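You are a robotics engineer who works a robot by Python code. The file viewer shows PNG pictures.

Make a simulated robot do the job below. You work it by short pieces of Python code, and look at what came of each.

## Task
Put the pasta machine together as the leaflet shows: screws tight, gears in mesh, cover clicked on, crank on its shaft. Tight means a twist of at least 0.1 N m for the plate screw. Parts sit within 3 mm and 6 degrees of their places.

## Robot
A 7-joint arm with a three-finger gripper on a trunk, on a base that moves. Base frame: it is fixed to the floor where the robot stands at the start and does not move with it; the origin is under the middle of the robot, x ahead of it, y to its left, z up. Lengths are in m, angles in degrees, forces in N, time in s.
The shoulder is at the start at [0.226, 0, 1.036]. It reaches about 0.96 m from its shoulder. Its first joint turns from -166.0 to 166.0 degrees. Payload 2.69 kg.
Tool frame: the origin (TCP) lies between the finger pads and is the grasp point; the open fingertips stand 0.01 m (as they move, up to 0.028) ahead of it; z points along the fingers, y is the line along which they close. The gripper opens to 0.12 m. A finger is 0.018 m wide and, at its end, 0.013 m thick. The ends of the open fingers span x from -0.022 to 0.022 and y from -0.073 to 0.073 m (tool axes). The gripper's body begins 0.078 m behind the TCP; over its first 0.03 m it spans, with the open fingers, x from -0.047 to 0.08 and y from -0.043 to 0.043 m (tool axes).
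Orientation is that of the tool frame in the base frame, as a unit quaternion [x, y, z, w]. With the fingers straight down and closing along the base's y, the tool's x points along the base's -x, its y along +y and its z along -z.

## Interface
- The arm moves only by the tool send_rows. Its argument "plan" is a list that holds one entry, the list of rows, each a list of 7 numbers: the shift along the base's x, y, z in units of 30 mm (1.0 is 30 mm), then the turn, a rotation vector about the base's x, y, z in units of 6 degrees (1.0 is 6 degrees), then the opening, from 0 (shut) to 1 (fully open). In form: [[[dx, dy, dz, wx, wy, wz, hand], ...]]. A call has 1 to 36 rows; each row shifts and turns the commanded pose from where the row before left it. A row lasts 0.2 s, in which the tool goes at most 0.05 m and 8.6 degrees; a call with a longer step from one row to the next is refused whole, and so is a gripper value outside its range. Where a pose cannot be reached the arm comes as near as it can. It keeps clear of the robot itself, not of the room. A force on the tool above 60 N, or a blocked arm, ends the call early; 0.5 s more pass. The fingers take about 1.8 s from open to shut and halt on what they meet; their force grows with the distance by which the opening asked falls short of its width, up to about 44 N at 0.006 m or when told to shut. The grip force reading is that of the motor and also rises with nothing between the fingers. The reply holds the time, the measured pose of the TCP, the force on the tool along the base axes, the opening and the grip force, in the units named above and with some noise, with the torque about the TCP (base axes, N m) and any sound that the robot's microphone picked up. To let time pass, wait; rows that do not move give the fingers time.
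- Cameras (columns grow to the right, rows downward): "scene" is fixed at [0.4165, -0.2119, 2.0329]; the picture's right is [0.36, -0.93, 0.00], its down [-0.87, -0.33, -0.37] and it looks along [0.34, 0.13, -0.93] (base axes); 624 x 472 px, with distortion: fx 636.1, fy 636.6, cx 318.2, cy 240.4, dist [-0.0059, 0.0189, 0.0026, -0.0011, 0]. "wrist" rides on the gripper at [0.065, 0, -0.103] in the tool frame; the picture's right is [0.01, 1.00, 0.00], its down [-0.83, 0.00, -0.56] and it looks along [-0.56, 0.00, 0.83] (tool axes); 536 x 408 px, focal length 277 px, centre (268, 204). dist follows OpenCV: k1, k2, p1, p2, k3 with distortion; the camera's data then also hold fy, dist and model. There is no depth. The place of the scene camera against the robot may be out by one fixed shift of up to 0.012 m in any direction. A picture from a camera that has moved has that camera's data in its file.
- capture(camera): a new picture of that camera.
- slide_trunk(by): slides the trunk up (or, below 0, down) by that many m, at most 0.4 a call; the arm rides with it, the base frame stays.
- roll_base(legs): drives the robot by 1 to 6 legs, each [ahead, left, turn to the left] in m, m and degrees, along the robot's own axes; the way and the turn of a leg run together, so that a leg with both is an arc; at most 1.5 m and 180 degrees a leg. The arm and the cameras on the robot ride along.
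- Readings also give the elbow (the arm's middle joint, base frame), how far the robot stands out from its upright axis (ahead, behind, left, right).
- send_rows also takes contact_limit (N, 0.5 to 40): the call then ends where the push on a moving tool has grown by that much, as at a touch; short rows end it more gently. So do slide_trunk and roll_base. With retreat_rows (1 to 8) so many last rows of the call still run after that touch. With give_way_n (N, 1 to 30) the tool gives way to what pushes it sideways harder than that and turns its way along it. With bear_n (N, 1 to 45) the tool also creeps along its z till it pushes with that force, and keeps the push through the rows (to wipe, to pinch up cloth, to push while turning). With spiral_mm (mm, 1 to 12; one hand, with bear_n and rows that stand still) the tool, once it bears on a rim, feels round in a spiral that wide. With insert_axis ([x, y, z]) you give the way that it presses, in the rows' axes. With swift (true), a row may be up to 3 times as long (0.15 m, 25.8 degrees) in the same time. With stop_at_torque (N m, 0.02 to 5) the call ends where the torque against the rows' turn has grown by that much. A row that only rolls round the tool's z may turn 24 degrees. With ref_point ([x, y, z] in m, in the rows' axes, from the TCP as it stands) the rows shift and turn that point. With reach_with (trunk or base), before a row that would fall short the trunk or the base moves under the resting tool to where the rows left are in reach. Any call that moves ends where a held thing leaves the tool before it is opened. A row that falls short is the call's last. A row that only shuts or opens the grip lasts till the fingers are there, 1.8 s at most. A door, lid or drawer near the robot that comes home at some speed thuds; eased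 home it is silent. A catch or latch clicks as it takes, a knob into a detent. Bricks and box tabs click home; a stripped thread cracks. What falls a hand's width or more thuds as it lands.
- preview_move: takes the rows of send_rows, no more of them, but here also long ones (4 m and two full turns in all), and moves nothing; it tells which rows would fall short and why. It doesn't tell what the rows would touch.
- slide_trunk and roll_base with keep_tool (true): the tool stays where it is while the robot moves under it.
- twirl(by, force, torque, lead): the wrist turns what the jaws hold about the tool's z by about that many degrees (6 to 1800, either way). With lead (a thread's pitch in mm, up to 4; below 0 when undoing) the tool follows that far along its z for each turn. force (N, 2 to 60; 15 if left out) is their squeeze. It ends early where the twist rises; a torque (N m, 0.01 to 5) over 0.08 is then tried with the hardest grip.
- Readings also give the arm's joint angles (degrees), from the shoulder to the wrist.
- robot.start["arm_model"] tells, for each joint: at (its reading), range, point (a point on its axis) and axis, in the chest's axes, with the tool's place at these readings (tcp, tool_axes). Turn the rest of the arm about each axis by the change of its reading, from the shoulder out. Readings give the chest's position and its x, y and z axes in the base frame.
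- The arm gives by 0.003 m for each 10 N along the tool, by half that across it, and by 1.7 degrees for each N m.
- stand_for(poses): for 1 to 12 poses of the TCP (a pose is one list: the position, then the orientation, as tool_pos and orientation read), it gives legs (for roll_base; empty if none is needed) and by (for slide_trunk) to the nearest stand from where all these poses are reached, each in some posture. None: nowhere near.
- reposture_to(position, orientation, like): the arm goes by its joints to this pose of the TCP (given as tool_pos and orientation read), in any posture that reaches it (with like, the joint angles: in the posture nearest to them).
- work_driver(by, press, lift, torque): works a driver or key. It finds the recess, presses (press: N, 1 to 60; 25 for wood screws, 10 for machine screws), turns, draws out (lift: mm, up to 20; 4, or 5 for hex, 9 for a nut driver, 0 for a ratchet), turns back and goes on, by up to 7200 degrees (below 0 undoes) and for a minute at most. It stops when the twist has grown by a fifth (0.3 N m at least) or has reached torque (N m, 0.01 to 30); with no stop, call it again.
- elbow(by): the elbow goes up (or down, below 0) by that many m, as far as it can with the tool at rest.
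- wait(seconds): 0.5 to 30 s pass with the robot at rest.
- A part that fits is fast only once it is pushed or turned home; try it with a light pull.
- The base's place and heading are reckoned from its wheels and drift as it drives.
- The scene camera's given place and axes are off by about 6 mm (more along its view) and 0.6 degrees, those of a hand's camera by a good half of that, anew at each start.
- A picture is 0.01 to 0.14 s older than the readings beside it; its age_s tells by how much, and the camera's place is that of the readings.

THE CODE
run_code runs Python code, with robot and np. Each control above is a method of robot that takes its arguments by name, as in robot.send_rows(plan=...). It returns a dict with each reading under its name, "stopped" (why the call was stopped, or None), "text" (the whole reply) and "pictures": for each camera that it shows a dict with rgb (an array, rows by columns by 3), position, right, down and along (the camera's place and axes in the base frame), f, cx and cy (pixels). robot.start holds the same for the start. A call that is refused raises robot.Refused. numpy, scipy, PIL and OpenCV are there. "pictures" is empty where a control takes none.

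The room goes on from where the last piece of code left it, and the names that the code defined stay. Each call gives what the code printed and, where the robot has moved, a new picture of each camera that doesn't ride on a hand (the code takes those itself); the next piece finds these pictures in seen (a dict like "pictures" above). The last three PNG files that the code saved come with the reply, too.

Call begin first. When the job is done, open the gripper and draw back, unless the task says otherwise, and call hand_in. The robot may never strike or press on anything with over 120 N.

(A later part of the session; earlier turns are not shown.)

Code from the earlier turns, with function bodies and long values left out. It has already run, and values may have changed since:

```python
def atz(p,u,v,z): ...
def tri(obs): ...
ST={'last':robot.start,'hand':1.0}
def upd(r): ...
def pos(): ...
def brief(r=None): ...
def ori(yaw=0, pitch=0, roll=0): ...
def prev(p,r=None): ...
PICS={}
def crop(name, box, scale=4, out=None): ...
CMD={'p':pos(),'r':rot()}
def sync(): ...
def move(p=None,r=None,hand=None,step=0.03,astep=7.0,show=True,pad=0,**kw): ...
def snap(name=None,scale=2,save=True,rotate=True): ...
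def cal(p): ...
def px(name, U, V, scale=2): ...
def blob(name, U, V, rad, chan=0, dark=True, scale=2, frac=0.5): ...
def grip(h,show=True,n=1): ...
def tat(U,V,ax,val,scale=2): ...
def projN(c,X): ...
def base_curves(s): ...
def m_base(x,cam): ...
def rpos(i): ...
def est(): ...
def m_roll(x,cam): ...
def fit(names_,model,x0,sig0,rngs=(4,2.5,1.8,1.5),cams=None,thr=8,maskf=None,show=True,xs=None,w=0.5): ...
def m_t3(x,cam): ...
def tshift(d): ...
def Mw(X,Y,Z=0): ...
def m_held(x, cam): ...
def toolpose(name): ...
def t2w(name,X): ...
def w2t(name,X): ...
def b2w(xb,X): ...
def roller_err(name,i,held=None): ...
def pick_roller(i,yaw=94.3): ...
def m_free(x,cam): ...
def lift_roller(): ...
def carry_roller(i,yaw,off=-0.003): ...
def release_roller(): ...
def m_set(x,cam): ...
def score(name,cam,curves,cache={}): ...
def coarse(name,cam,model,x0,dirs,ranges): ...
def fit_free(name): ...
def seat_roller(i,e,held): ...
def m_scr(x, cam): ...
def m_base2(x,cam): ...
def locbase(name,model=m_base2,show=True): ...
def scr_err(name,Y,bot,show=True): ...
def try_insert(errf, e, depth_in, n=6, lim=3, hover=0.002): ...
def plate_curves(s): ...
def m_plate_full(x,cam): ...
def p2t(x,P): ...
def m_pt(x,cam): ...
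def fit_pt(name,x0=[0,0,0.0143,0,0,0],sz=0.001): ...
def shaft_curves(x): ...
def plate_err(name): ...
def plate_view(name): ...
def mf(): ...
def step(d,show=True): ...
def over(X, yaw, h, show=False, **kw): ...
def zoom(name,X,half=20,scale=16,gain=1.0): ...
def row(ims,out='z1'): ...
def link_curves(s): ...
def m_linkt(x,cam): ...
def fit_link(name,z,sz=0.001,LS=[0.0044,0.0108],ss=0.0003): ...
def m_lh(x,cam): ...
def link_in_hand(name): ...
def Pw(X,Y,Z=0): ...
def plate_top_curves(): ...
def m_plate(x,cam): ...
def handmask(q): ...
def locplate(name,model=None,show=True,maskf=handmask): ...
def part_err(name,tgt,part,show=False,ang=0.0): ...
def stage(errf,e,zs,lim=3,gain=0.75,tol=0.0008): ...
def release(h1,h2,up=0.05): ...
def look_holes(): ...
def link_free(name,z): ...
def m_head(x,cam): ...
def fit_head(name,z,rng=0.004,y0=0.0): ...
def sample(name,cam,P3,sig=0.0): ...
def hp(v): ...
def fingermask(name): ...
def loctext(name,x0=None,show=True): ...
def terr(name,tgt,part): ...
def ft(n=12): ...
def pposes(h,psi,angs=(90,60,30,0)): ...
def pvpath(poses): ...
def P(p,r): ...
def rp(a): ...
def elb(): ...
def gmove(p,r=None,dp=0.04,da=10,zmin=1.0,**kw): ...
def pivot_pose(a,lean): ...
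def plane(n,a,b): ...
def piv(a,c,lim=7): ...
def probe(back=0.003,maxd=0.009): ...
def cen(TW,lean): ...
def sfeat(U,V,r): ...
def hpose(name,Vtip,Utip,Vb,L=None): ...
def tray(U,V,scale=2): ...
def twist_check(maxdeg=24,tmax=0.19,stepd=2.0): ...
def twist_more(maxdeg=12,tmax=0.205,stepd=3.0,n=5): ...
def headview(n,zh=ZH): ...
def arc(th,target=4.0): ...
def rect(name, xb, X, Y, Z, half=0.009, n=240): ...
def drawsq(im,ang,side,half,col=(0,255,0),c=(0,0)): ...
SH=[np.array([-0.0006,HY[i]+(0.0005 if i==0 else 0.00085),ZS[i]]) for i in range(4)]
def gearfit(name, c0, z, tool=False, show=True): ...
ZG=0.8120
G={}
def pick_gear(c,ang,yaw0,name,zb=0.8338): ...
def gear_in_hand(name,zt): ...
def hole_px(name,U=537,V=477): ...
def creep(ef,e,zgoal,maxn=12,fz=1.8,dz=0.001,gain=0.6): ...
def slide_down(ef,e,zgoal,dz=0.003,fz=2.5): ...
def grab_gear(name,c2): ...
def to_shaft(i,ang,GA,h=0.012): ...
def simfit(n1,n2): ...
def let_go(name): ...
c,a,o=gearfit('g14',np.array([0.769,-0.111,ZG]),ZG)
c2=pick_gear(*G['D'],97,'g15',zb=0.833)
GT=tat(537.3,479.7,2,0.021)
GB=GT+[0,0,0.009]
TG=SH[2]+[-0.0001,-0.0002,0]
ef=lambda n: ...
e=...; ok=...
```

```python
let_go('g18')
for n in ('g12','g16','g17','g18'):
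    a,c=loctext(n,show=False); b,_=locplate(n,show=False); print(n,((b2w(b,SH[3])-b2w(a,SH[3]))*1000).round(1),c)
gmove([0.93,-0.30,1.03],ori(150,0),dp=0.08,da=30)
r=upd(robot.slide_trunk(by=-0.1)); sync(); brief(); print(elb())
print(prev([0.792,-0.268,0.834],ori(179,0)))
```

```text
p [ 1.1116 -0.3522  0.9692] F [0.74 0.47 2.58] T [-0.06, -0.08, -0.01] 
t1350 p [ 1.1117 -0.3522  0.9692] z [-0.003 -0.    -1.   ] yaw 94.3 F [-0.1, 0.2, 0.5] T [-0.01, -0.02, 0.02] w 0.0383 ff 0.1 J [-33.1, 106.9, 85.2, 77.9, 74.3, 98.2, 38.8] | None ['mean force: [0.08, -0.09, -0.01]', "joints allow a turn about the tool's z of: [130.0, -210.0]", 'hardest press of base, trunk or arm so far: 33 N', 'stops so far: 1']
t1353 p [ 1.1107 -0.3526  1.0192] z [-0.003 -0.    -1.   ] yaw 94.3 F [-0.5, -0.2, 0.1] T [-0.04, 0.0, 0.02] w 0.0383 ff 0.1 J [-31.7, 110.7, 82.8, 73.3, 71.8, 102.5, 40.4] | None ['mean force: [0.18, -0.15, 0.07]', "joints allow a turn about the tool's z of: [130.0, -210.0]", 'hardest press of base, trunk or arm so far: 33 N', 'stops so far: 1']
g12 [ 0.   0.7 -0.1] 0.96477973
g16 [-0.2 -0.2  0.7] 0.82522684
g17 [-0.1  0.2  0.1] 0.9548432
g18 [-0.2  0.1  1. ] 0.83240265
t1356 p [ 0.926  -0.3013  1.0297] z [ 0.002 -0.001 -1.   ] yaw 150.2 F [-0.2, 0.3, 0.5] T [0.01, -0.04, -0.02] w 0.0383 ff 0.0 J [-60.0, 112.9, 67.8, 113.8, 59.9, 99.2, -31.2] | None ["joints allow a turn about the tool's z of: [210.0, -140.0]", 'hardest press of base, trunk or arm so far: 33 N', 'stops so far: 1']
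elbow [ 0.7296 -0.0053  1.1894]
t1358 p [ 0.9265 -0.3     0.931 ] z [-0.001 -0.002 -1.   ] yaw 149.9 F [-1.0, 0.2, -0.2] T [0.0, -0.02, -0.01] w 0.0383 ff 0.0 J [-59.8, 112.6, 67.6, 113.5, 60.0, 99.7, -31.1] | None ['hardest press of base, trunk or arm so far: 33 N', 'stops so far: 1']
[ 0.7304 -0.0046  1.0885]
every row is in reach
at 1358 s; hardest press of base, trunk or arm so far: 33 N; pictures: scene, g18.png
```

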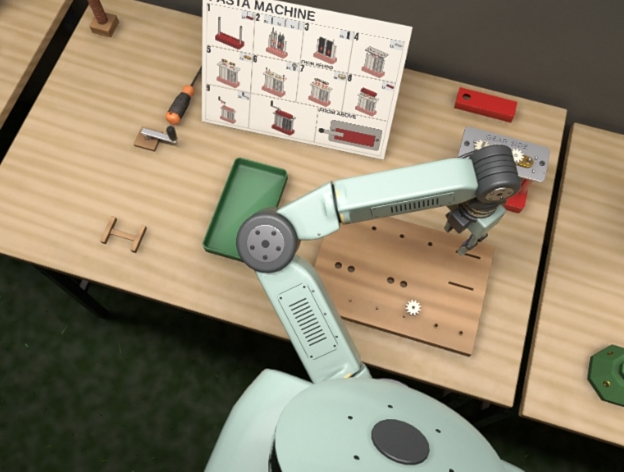

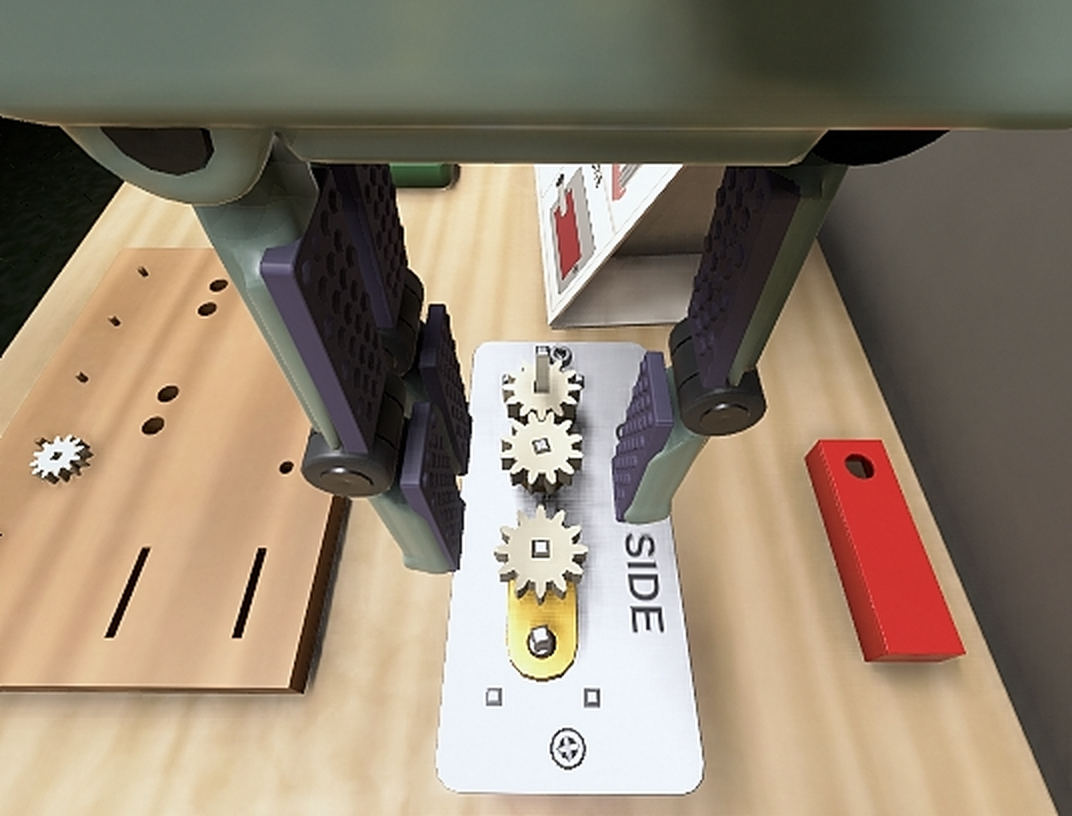

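```python
gmove([0.83,-0.27,0.90],ori(179,0),dp=0.04,da=30,hand=0.36,zmin=0.97)
gmove([0.792,-0.268,0.875],dp=0.04,pad=2,zmin=0.97); snap('g19')
c,a,o=gearfit('g19',np.array([0.792,-0.268,ZG]),ZG); G['C']=(c,a)
```

```text
t1360 p [ 0.8318 -0.2685  0.899 ] z [ 0.004  0.006 -1.   ] yaw 179.4 F [-0.3, -0.3, 0.0] T [-0.04, 0.0, 0.0] w 0.0432 ff 0.0 J [-75.6, 111.1, 61.0, 132.4, 55.3, 95.4, -63.7] | None ["joints allow a turn about the tool's z of: [240.0, -20.0]", 'hardest press of base, trunk or arm so far: 33 N', 'stops so far: 1']
elbow [0.6525 0.0364 1.082 ]
t1362 p [ 0.7914 -0.2701  0.8744] z [ 0.002  0.004 -1.   ] yaw 179.3 F [-0.5, 0.7, -0.1] T [-0.04, 0.0, 0.04] w 0.0432 ff 0.1 J [-79.7, 109.1, 59.3, 140.7, 54.6, 93.1, -66.9] | None ['mean force: [-0.48, -0.19, -0.1]', "joints allow a turn about the tool's z of: [250.0, -20.0]", 'hardest press of base, trunk or arm so far: 33 N', 'stops so far: 1']
elbow [0.6275 0.053  1.0722]
g19 centre [ 0.7892 -0.2707] hole off mm 2.86 0.69 teeth 14.6 hole -1.1 -> -15.4 rmax 17.3 side 6.5
at 1362 s; hardest press of base, trunk or arm so far: 33 N; pictures: scene, g19.png
```

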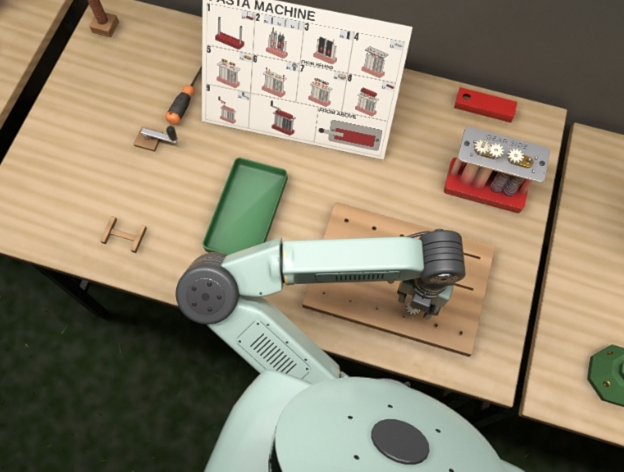

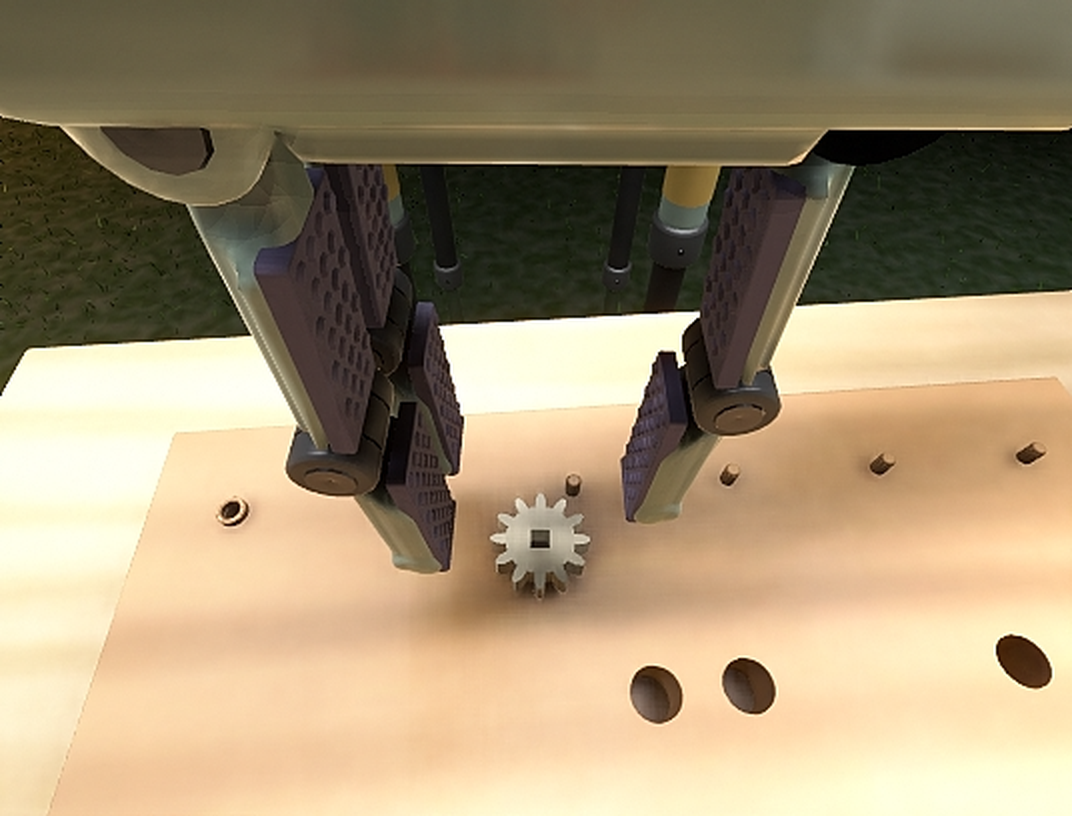

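```python
def holeW(name,c):
    q=projN(cal(PICS[name]),np.array([c]))[0]*2; u_,v_,dia=blob(name,q[0],q[1],14,chan=2,frac=0.5); return atz(*px(name,u_,v_),ZG)
c=holeW('g19',np.array([0.792,-0.270,ZG])); print(c)
for z in (0.855,0.843):
    e=c-t2w('t' if z<0.85 else 'g19',[0.0003,0.001,pos()[2]-ZG]); print(e)
    move(np.r_[CMD['p'][:2]+e[:2],z],step=0.006,pad=2,contact_limit=3,show=False); snap('t',save=False); c=holeW('t',c)
e=c-t2w('t',[0.0003,0.001,pos()[2]-ZG]); print(e)
res=move(np.r_[CMD['p'][:2]+0.7*e[:2],0.833],step=0.002,contact_limit=3,pad=2)
snap('g20'); c=holeW('g20',c); print(w2t('g20',c))
```

```text
[ 0.7921 -0.27    0.812 ]
[ 0.0004  0.001  -0.0001]
[-0.0003  0.0002  0.0002]
[-0.001  -0.0012  0.0004]
t1366 p [ 0.7931 -0.2683  0.8334] z [ 0.     0.004 -1.   ] yaw 179.3 F [-0.1, -0.3, 0.9] T [0.03, -0.02, 0.04] w 0.0432 ff 0.0 J [-79.1, 106.4, 66.2, 144.3, 61.4, 90.0, -68.3] | stopped in row 7: the force on the tool changed by as much as was asked; the commanded pose now lies on the row's line, as far along as the tool got ["joints allow a turn about the tool's z of: [250.0, -30.0]", 'hardest press of base, trunk or arm so far: 33 N', 'stops so far: 1', "stopped in row 7: the force on the tool changed by as much as was asked; the commanded pose now lies on the row's line, as far along as the tool got"]
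[-0.0017  0.0003  0.0202]
at 1366 s; hardest press of base, trunk or arm so far: 33 N; pictures: scene, g20.png
```

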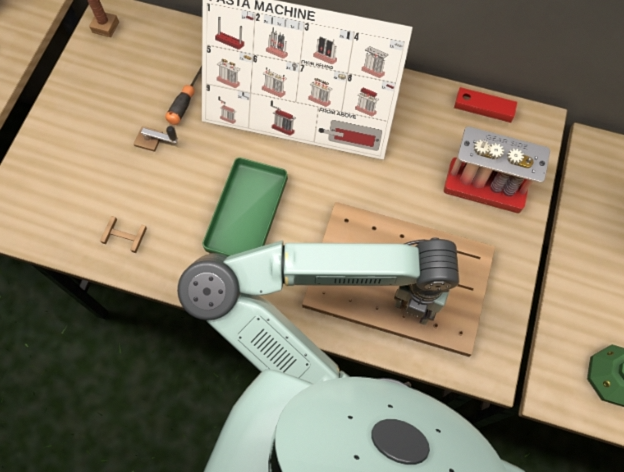

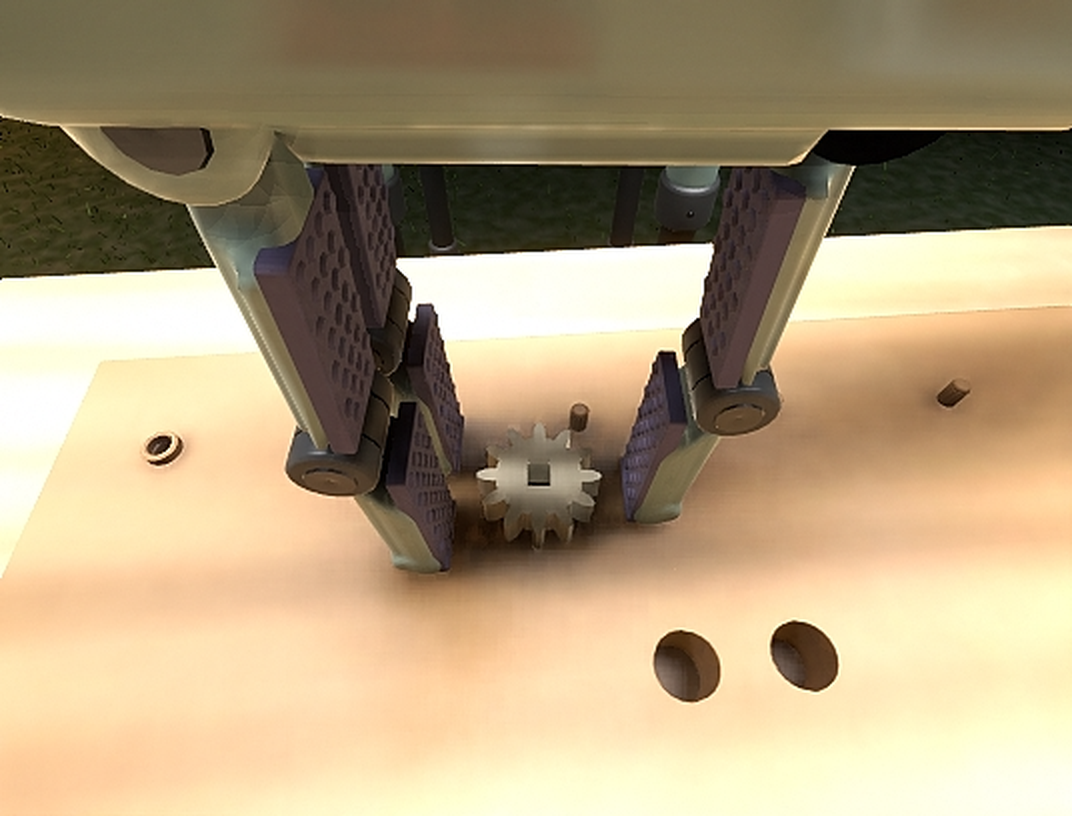

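```python
step([-0.001,0,0.0012])
grip(0.205,n=4); zt=pos()[2]-ZG
move(CMD['p']+[0,0,0.02],step=0.005,pad=1)
gmove([0.86,-0.29,0.90],dp=0.04,zmin=0.97)
r=upd(robot.slide_trunk(by=0.1)); sync(); brief()
gmove([0.885,-0.28,0.90],ori(100,0),dp=0.06,da=30,pad=2); snap('g21'); print(zt,hole_px('g21')); s=simfit('g4','g21')
crop('g21',(238,208,298,280),12,out='c1')
```

```text
p [ 0.7929 -0.2663  0.8332] F [ 0.09  0.15 -0.04] T [0.01, -0.02, 0.03] 
t1369 p [ 0.7929 -0.2663  0.8332] z [ 0.     0.006 -1.   ] yaw 179.3 F [0.9, 0.1, 0.1] T [0.01, 0.0, -0.01] w 0.0291 ff 24.5 J [-79.3, 106.4, 66.0, 144.3, 61.3, 90.1, -68.1] | None ['mean force: [0.04, -0.13, -0.05]', "joints allow a turn about the tool's z of: [250.0, -30.0]", 'hardest press of base, trunk or arm so far: 33 N', 'stops so far: 1']
t1370 p [ 0.7917 -0.2671  0.8531] z [ 0.     0.006 -1.   ] yaw 179.3 F [-0.7, -0.5, -0.8] T [0.04, 0.01, -0.01] w 0.0291 ff 25.7 J [-79.5, 107.5, 62.4, 142.7, 57.8, 91.9, -67.6] | None ["joints allow a turn about the tool's z of: [250.0, -20.0]", 'hardest press of base, trunk or arm so far: 33 N', 'stops so far: 1']
t1372 p [ 0.8606 -0.2889  0.8999] z [-0.002  0.008 -1.   ] yaw 179.3 F [-0.6, -0.3, 1.0] T [-0.02, -0.05, 0.02] w 0.0291 ff 24.9 J [-69.4, 112.7, 65.0, 127.8, 57.0, 94.4, -64.3] | None ["joints allow a turn about the tool's z of: [240.0, -30.0]", 'hardest press of base, trunk or arm so far: 33 N', 'stops so far: 1']
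elbow [0.6843 0.0217 1.09  ]
t1374 p [ 0.8612 -0.2891  0.9989] z [-0.002  0.006 -1.   ] yaw 179.3 F [0.4, -0.1, -0.5] T [-0.06, 0.02, 0.03] w 0.0291 ff 25.0 J [-69.3, 112.4, 64.9, 127.8, 57.2, 94.6, -64.4] | None ['hardest press of base, trunk or arm so far: 33 N', 'stops so far: 1']
t1378 p [ 0.8853 -0.28    0.8996] z [ 0.    -0.006 -1.   ] yaw 100.1 F [-0.1, 0.0, 0.9] T [0.01, 0.02, 0.01] w 0.0291 ff 24.6 J [-65.1, 94.3, 74.6, 131.1, 76.4, 98.3, 12.0] | None ['mean force: [0.24, 0.02, -0.24]', "joints allow a turn about the tool's z of: [160.0, -190.0]", 'hardest press of base, trunk or arm so far: 33 N', 'stops so far: 1']
elbow [0.7199 0.0356 1.0722]
0.021199999999999997 (537.4965028273699, 476.9252259426624, np.float64(23.175593718379123))
[ 0.69 -0.28 -3.67  0.97] 0.7794938087463379
at 1378 s; hardest press of base, trunk or arm so far: 33 N; pictures: scene, g21.png, c1.png
```

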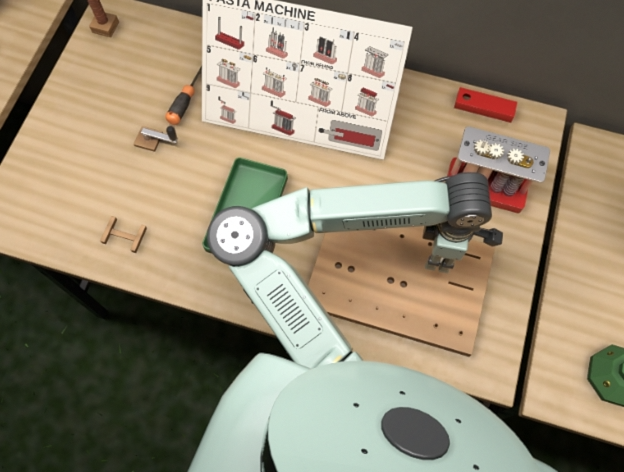

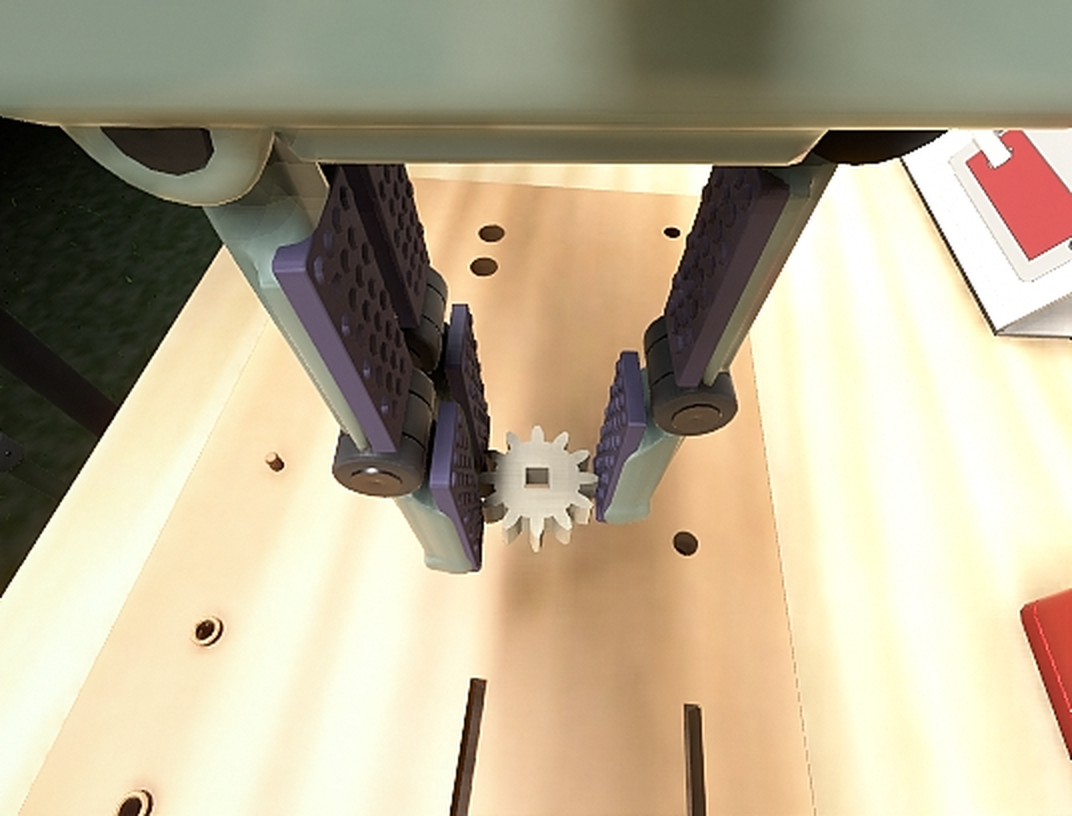

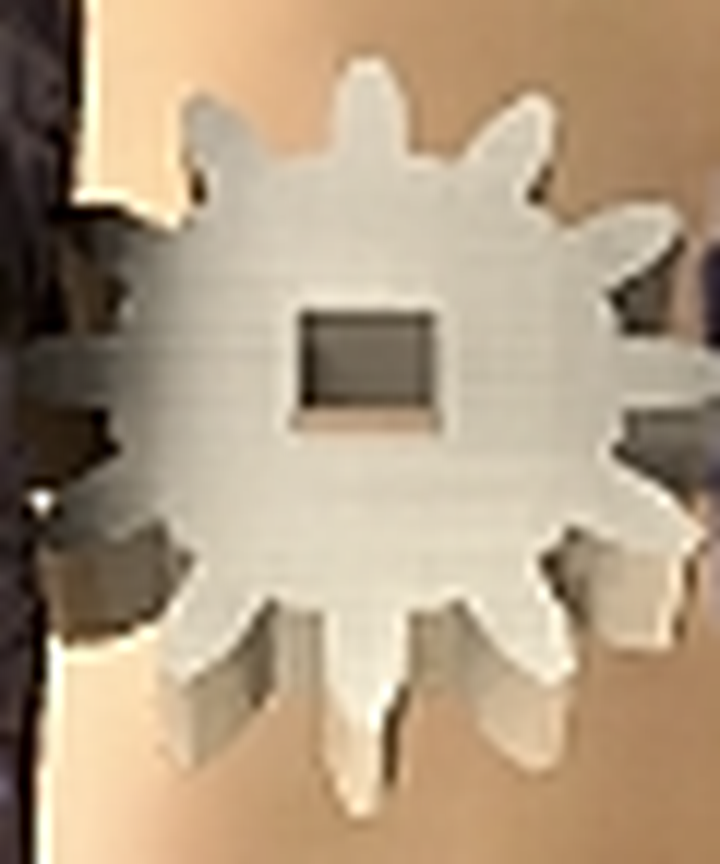

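```python
GT=tat(537.3,478.3,2,0.0212); GB=GT+[0,0,0.009]; print(GT)
to_shaft(3,15,-0.3,h=0.016)
TG=SH[3]+[-0.0001,-0.0003,0]
def ef(n):
    xb,_=locplate(n,show=False); e=b2w(xb,TG)-t2w(n,GB); print('target-part mm',(e*1000).round(1),'plate',(xb[:4]*1000).round(1)); return e
snap('g22'); e=ef('g22')
ok,e=stage(ef,e,[-0.008,-0.005],tol=0.0005,lim=2.5)
snap('g23')
```

```text
[0.0004 0.001  0.0212]
t1379 p [ 0.9337 -0.2779  0.9519] z [-0.001 -0.007 -1.   ] yaw 100.1 F [1.0, 0.0, 0.1] T [0.02, -0.01, 0.01] w 0.0291 ff 25.1 J [-61.3, 101.7, 72.4, 119.1, 70.7, 99.0, 18.4] | None ["joints allow a turn about the tool's z of: [150.0, -200.0]", 'hardest press of base, trunk or arm so far: 33 N', 'stops so far: 1']
elbow [0.7352 0.0178 1.1175]
t1381 p [ 0.9484 -0.3764  1.0236] z [-0.001 -0.002 -1.   ] yaw 109.3 F [0.0, 1.0, 0.1] T [0.0, 0.04, 0.02] w 0.0291 ff 25.2 J [-45.7, 111.6, 70.8, 107.9, 63.0, 100.2, 2.1] | None ["joints allow a turn about the tool's z of: [170.0, -180.0]", 'hardest press of base, trunk or arm so far: 33 N', 'stops so far: 1']
elbow [ 0.7915 -0.0614  1.1797]
t1384 p [ 1.1156 -0.3772  1.0194] z [-0.003 -0.    -1.   ] yaw 109.2 F [-0.5, 0.6, -0.6] T [0.02, -0.01, 0.0] w 0.0291 ff 25.4 J [-27.9, 109.8, 82.3, 70.9, 73.2, 103.4, 24.1] | None ["joints allow a turn about the tool's z of: [150.0, -200.0]", 'hardest press of base, trunk or arm so far: 33 N', 'stops so far: 1']
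elbow [ 0.8517 -0.1486  1.1615]
t1385 p [ 1.1148 -0.3766  0.9925] z [-0.001 -0.002 -1.   ] yaw 109.3 F [0.2, -0.3, -0.5] T [0.02, 0.02, 0.01] w 0.0291 ff 24.5 J [-29.0, 107.7, 83.3, 74.0, 74.4, 100.9, 22.9] | None ['mean force: [0.07, -0.06, -0.48]', "joints allow a turn about the tool's z of: [150.0, -200.0]", 'hardest press of base, trunk or arm so far: 33 N', 'stops so far: 1']
elbow [ 0.8554 -0.1387  1.1506]
target-part mm [ -0.6  -1.4 -15. ] plate [1109.6 -333.5  929.5   74.8]
target-part mm [  0.   -0.1 -14.5] plate [1109.6 -333.9  929.5   74.2]
target-part mm [ 0.4 -0.9 -9.1] plate [1109.1 -333.5  929.5   74.2]
   F [-0.32, 0.23, -0.03] [0.0, 0.02, -0.02] 
target-part mm [-0.1  0.7 -9.2] plate [1108.9 -333.2  929.4   74.1]
target-part mm [-0.1  0.6 -9.2] plate [1108.8 -333.2  929.5   74. ]
target-part mm [ 0.2 -0.5 -8.5] plate [1109.6 -333.4  929.4   74.2]
target-part mm [ 0.  -0.4 -4.9] plate [1109.5 -334.4  929.5   74.3]
   F [-0.41, 0.2, -0.02] [0.03, 0.02, -0.01]
at 1390 s; hardest press of base, trunk or arm so far: 33 N; pictures: scene, g22.png, g23.png
```

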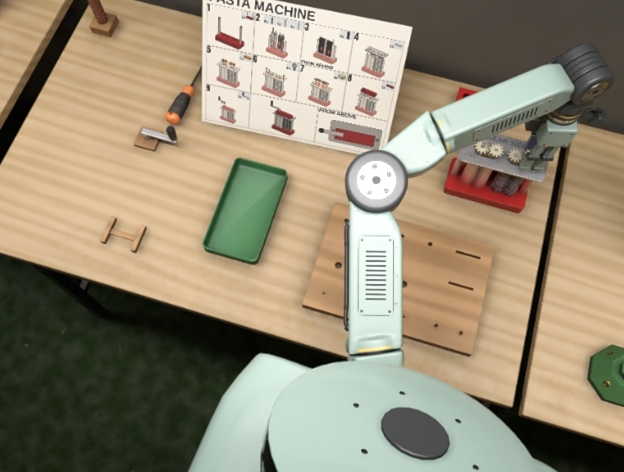

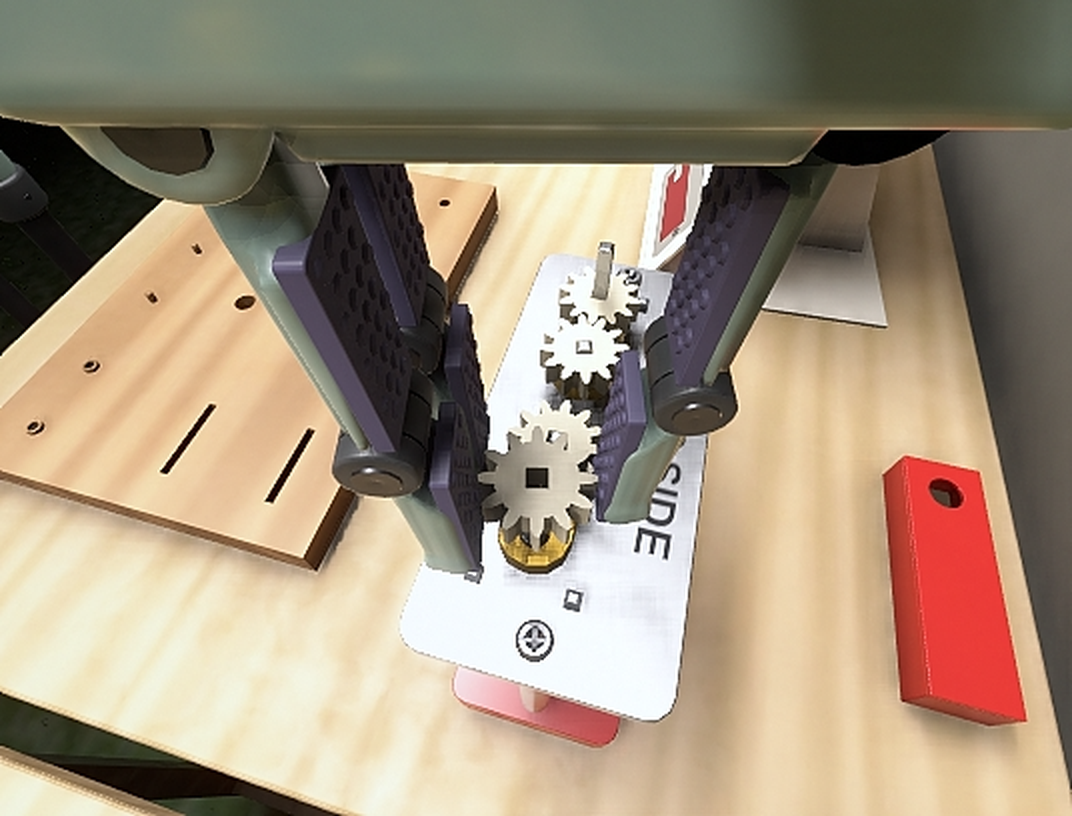

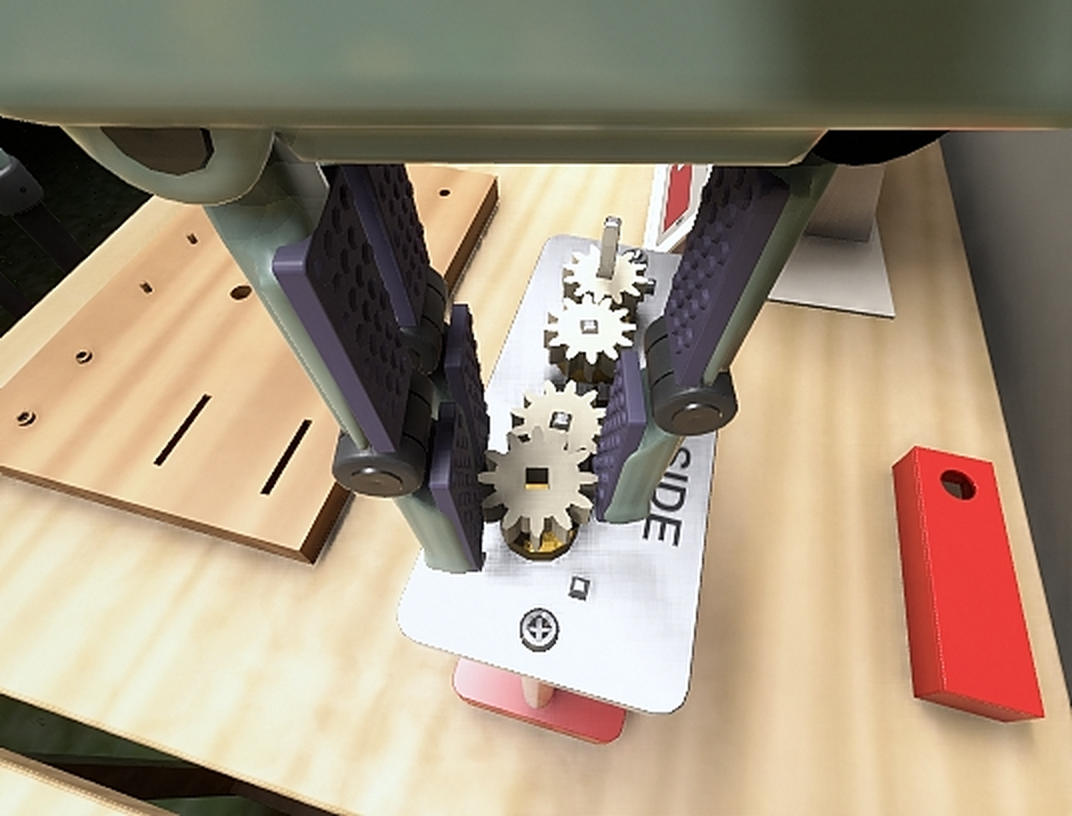

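```python
ok,e=creep(ef,e,0.013,fz=2.2,maxn=20,gain=0.5)
snap('g24'); crop('g24',(230,165,320,285),8,out='c1')
```

```text
target-part mm [ 0.2 -0.4 -3.7] plate [1109.5 -333.8  929.5   74.3]
    F [ 0.03  0.02 -0.01] T [-0.02, 0.01, -0.01]
target-part mm [ 1.   0.5 -3.1] plate [1110.5 -334.1  929.4   75.1]
    F [0.03 0.02 0.15] T [0.02, -0.01, -0.01]
target-part mm [ 1.   0.5 -3.1] plate [1110.5 -334.   929.4   75. ]
    F [ 0.07 -0.25 -0.38] T [-0.01, 0.02, 0.03]
target-part mm [-0.   0.3 -2.7] plate [1109.9 -333.1  929.5   74.3]
    F [ 0.28 -0.05  0.33] T [0.02, 0.0, 0.0]
target-part mm [ 0.1  0.4 -1.7] plate [1110.3 -333.9  929.4   74.7]
    F [-0.15  0.14  0.03] T [-0.02, 0.02, 0.0]
target-part mm [-0.8 -0.1 -0. ] plate [1110.7 -333.5  929.4   74.8]
    F [-0.02  0.24 -0.23] T [-0.02, 0.02, -0.02]
target-part mm [0.2 0.2 0.6] plate [1110.  -333.7  929.4   74.4]
    F [-0.07  0.14  0.06] T [0.01, -0.01, -0.01]
target-part mm [0.9 0.5 1.9] plate [1110.8 -334.   929.4   75. ]
    F [-0.02 -0.27 -0.34] T [-0.01, 0.02, 0.01]
target-part mm [-0.4 -0.   1.7] plate [1110.1 -333.6  929.4   74.8]
    F [ 0.14 -0.19 -0.14] T [0.04, 0.01, 0.0]
target-part mm [-0.7  0.8  2.9] plate [1110.3 -333.8  929.4   74.4]
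    F [-0.47  0.44 -0.14] T [-0.01, 0.01, -0.02]
target-part mm [-3.2 -0.3  3.5] plate [1106.8 -333.4  929.4   73.1]
    F [-0.36  0.27  0.14] T [0.01, -0.03, -0.03]
target-part mm [-2.3 -1.2  5.1] plate [1107.3 -333.5  929.4   73.3]
    F [ 0.07 -0.93 -0.26] T [-0.02, -0.02, 0.04]
target-part mm [-1.8 -0.5  6.4] plate [1107.5 -335.   929.4   73.5]
    F [ 1.13 -0.65  0.04] T [-0.01, -0.04, 0.02]
target-part mm [ 1.5 -0.2  7.3] plate [1110.2 -333.5  929.4   74.3]
    F [2.48 0.15 0.83] T [0.02, -0.09, 0.0]
at 1403 s; hardest press of base, trunk or arm so far: 33 N; pictures: scene, g24.png, c1.png
```

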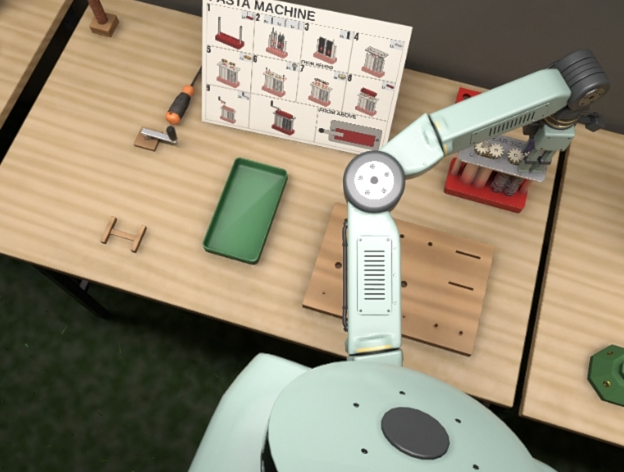

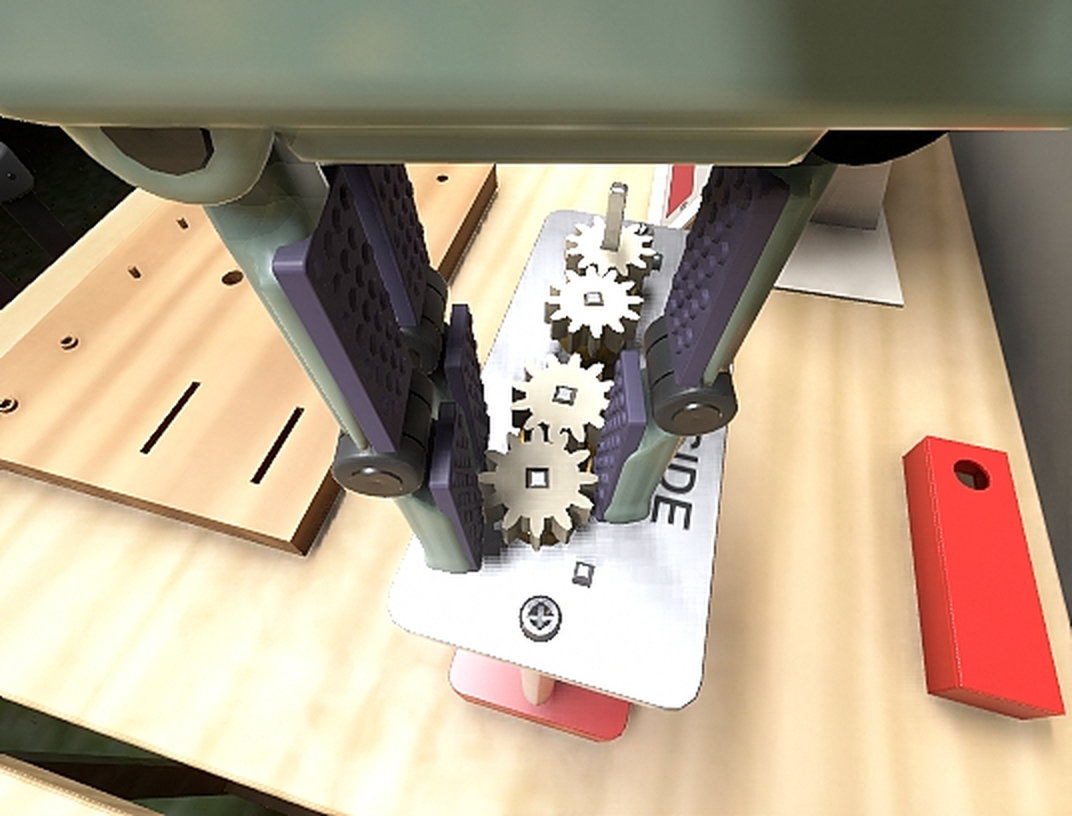

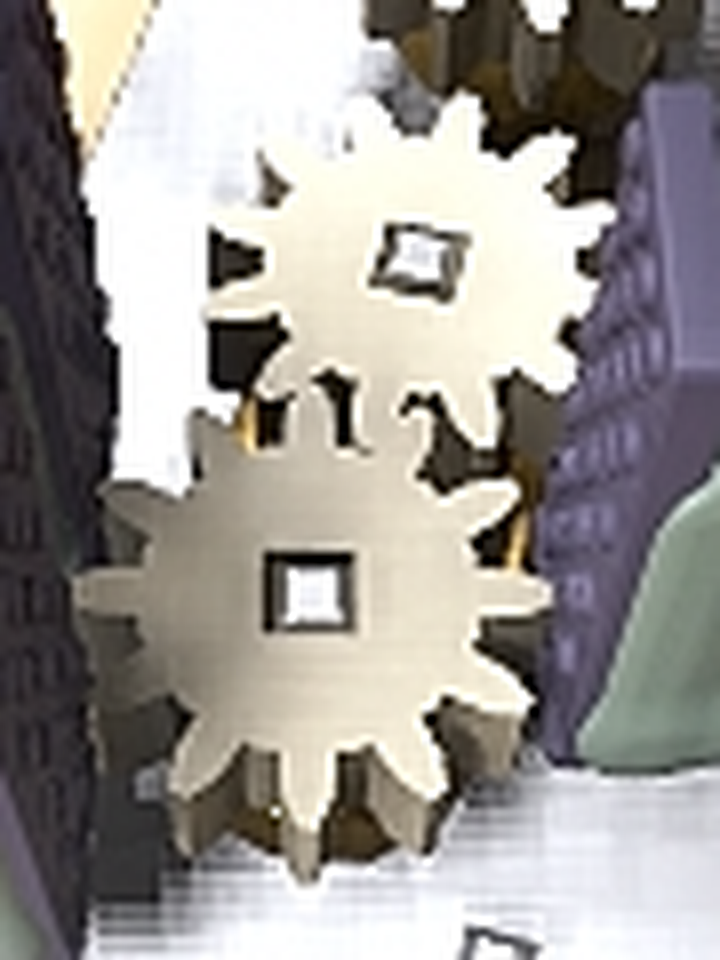

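```python
f=step([0.002,0.0003,0])
for i in range(4):
    f=step([f[0]*0.0003 if abs(f[0])>0.6 else 0,0,-0.001])
    if f[2]>2: break
let_go('g25')
gmove([1.13,-0.335,1.01],ori(4.3,0),dp=0.06,da=30,hand=1.0,pad=2); snap('g26'); crop('g26',(130,270,410,370),5,out='c1')
```

```text
p [ 1.1126 -0.3785  0.9696] F [ 0.67 -0.1   0.16] T [-0.02, -0.03, -0.01] 
p [ 1.1128 -0.3782  0.9685] F [0.51 0.24 1.3 ] T [-0.03, -0.04, 0.02] 
p [ 1.1126 -0.3783  0.9685] F [3.03 0.49 2.65] T [0.01, -0.07, 0.02] 
p [ 1.1126 -0.3783  0.9685] F [3.62 0.24 0.69] T [-0.03, -0.05, 0.01] 
t1408 p [ 1.1119 -0.378   0.969 ] z [ 0.003  0.    -1.   ] yaw 109.3 F [-0.2, -0.5, -0.6] T [-0.03, 0.0, -0.01] w 0.0381 ff 0.1 J [-29.8, 106.2, 84.4, 76.8, 75.4, 98.8, 21.5] | None ['mean force: [1.26, 0.27, 0.25]', "joints allow a turn about the tool's z of: [150.0, -200.0]", 'hardest press of base, trunk or arm so far: 33 N', 'stops so far: 1']
t1410 p [ 1.1138 -0.3786  1.0191] z [ 0.003  0.    -1.   ] yaw 109.3 F [0.3, -0.3, -0.7] T [0.03, 0.0, 0.0] w 0.0381 ff 0.1 J [-28.1, 109.9, 82.2, 71.6, 73.2, 103.1, 23.7] | None ['mean force: [-0.38, -0.31, -0.2]', "joints allow a turn about the tool's z of: [150.0, -200.0]", 'hardest press of base, trunk or arm so far: 33 N', 'stops so far: 1']
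t1416 p [ 1.1306 -0.3341  1.0116] z [-0.004  0.002 -1.   ] yaw 4.2 F [0.2, 0.1, 0.3] T [-0.03, 0.0, -0.01] w 0.1194 ff 0.0 J [-30.5, 106.5, 79.8, 68.9, 77.8, 105.3, 134.0] | None ['mean force: [0.08, -0.12, 0.11]', "joints allow a turn about the tool's z of: [40.0, -310.0]", 'hardest press of base, trunk or arm so far: 33 N', 'stops so far: 1']
elbow [ 0.8517 -0.1296  1.1449]
at 1416 s; hardest press of base, trunk or arm so far: 33 N; pictures: scene, g25.png, g26.png, c1.png
```

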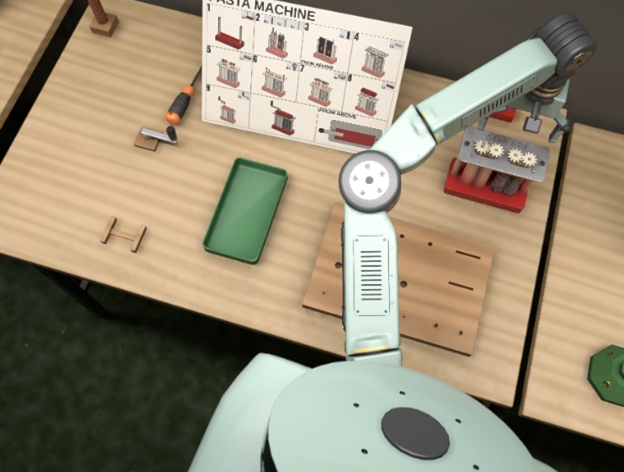

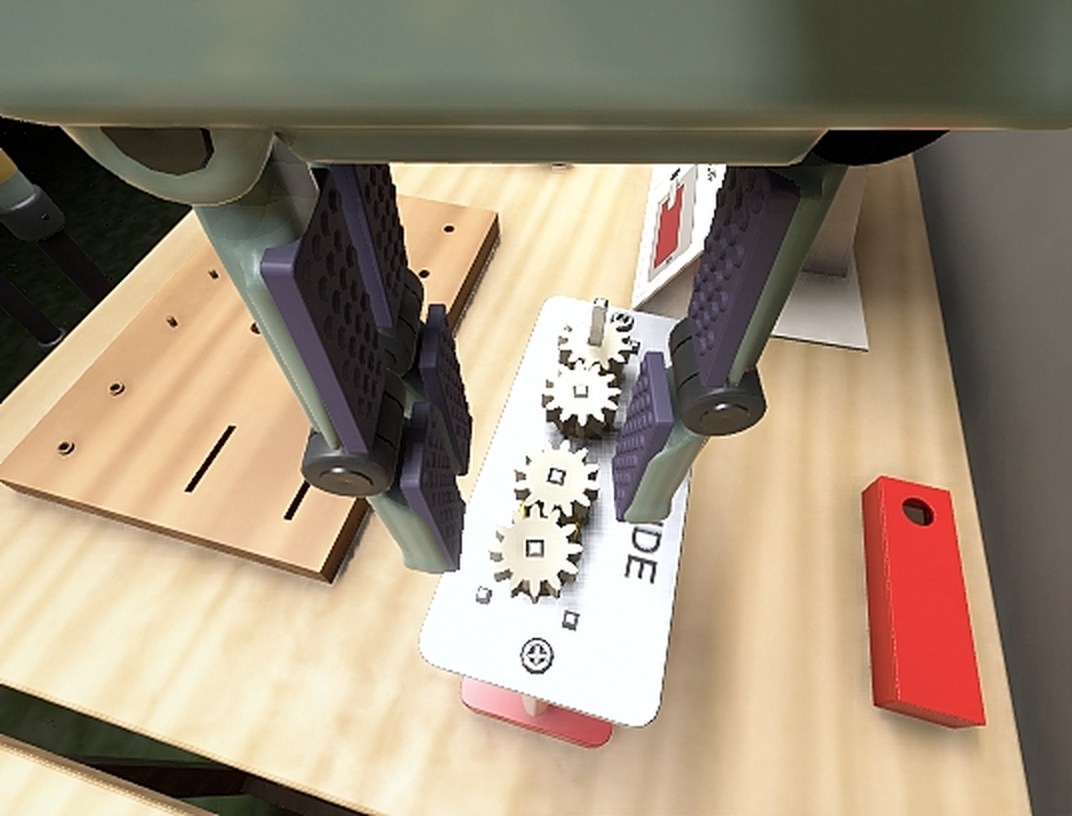

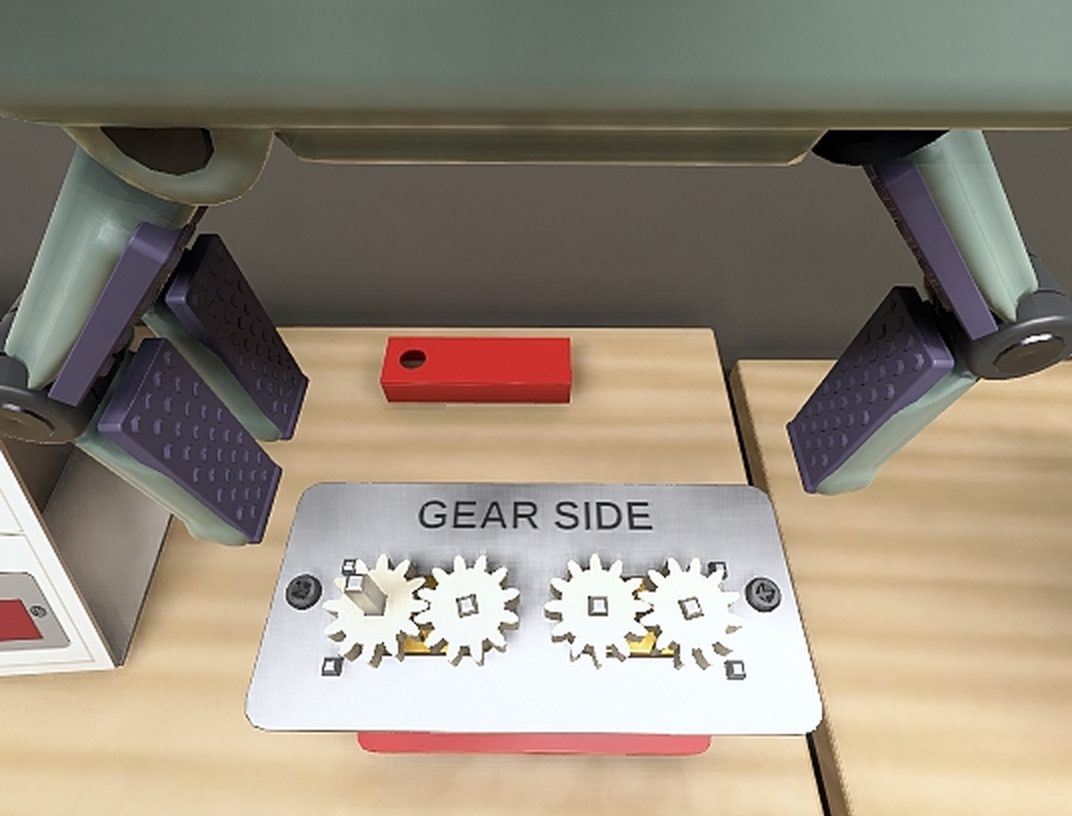

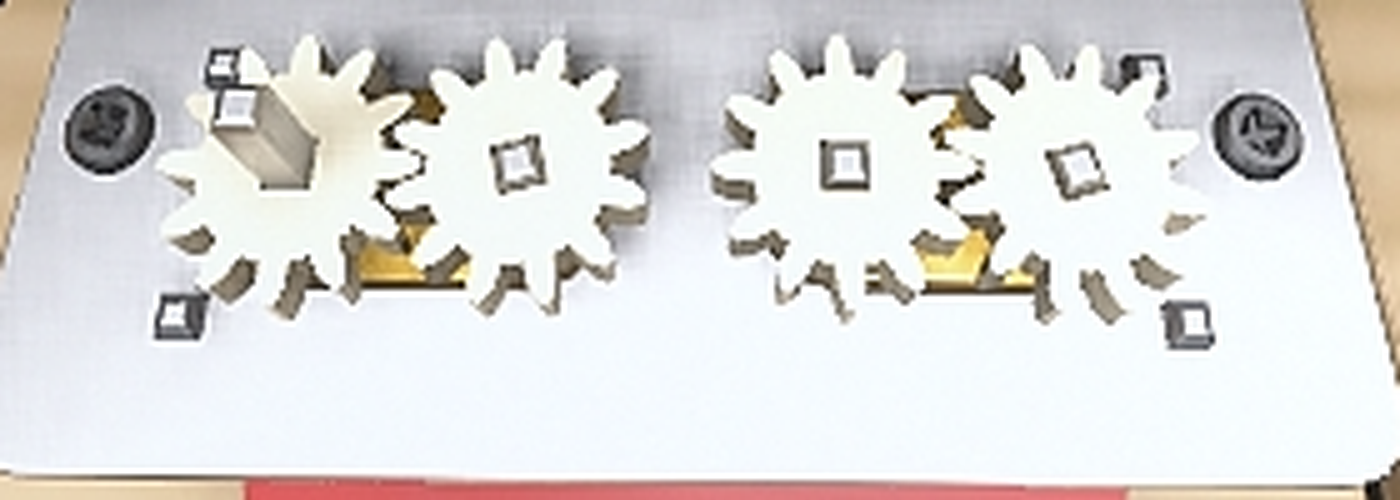

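```python
CV={}
for n,obs in dict(hole=[('g26',413,358),('g25',918,511),('g24',969,474),('g17',899,425)],
  fl=[('g26',386,338),('g25',948,490),('g17',922,397)],nl=[('g26',382,379),('g25',880,476),('g17',851,396)],
  nr=[('g26',573,381),('g25',913,714),('g17',946,635)],fr=[('g26',571,339),('g25',986,724),('g17',1032,633)],
  nlb=[('g26',386,402),('g25',862,494),('g17',835,418)],nrb=[('g26',570,403),('g25',875,706),('g17',912,642)]).items():
    X,res=tri([px(*o) for o in obs]); CV[n]=X; print(n,X.round(4),(res*1000).round(1))
print('edge',atz(*px('g19',25,349),0.7787),atz(*px('g19',540,320),0.7787),atz(*px('g19',1070,291),0.7787))
print('back',atz(*px('g26',300,327),0.7787),atz(*px('g26',712,328),0.7787))
cc=(CV['fl']+CV['nl']+CV['nr']+CV['fr'])/4; print(cc)
for dx in (0,-0.02,-0.04,-0.06):
    print(dx,robot.stand_for(poses=[P([cc[0]+dx,cc[1],0.812],ori(94.3,0)),P([cc[0]+dx,cc[1],0.85],ori(94.3,0))])['text'].replace('\n',' '))
print(ST['last']['robot x, y, heading'])
```

```text
hole [ 1.3077 -0.2302  0.806 ] [1.9 0.5 1.4 1.1]
fl [ 1.3316 -0.2036  0.7988] [1.1 0.8 0.8]
nl [ 1.2849 -0.214   0.8086] [2.5 0.7 2.2]
nr [ 1.3079 -0.3435  0.7926] [1.1 2.3 3.3]
fr [ 1.337  -0.3408  0.8052] [0.4 0.6 0.9]
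nlb [ 1.2906 -0.2075  0.774 ] [1.2 1.3 0.7]
nrb [ 1.2971 -0.3434  0.7797] [0.8 0.5 1.2]
edge [ 0.6874 -0.507   0.7787] [ 0.6693 -0.2685  0.7787] [0.6493 0.0008 0.7787]
back [ 1.3557 -0.1222  0.7787] [ 1.3812 -0.4542  0.7787]
[ 1.3154 -0.2755  0.8013]
0 legs: [[0.15, 0.075, 0.0]] by: 0.0
-0.02 legs: [[0.15, 0.075, 0.0]] by: 0.0
-0.04 legs: [[0.15, 0.075, 0.0]] by: 0.0
-0.06 legs: [[0.15, 0.075, 0.0]] by: 0.0
[0.3108, -0.2728, -0.2]
at 1416 s; hardest press of base, trunk or arm so far: 33 N; pictures: scene
```

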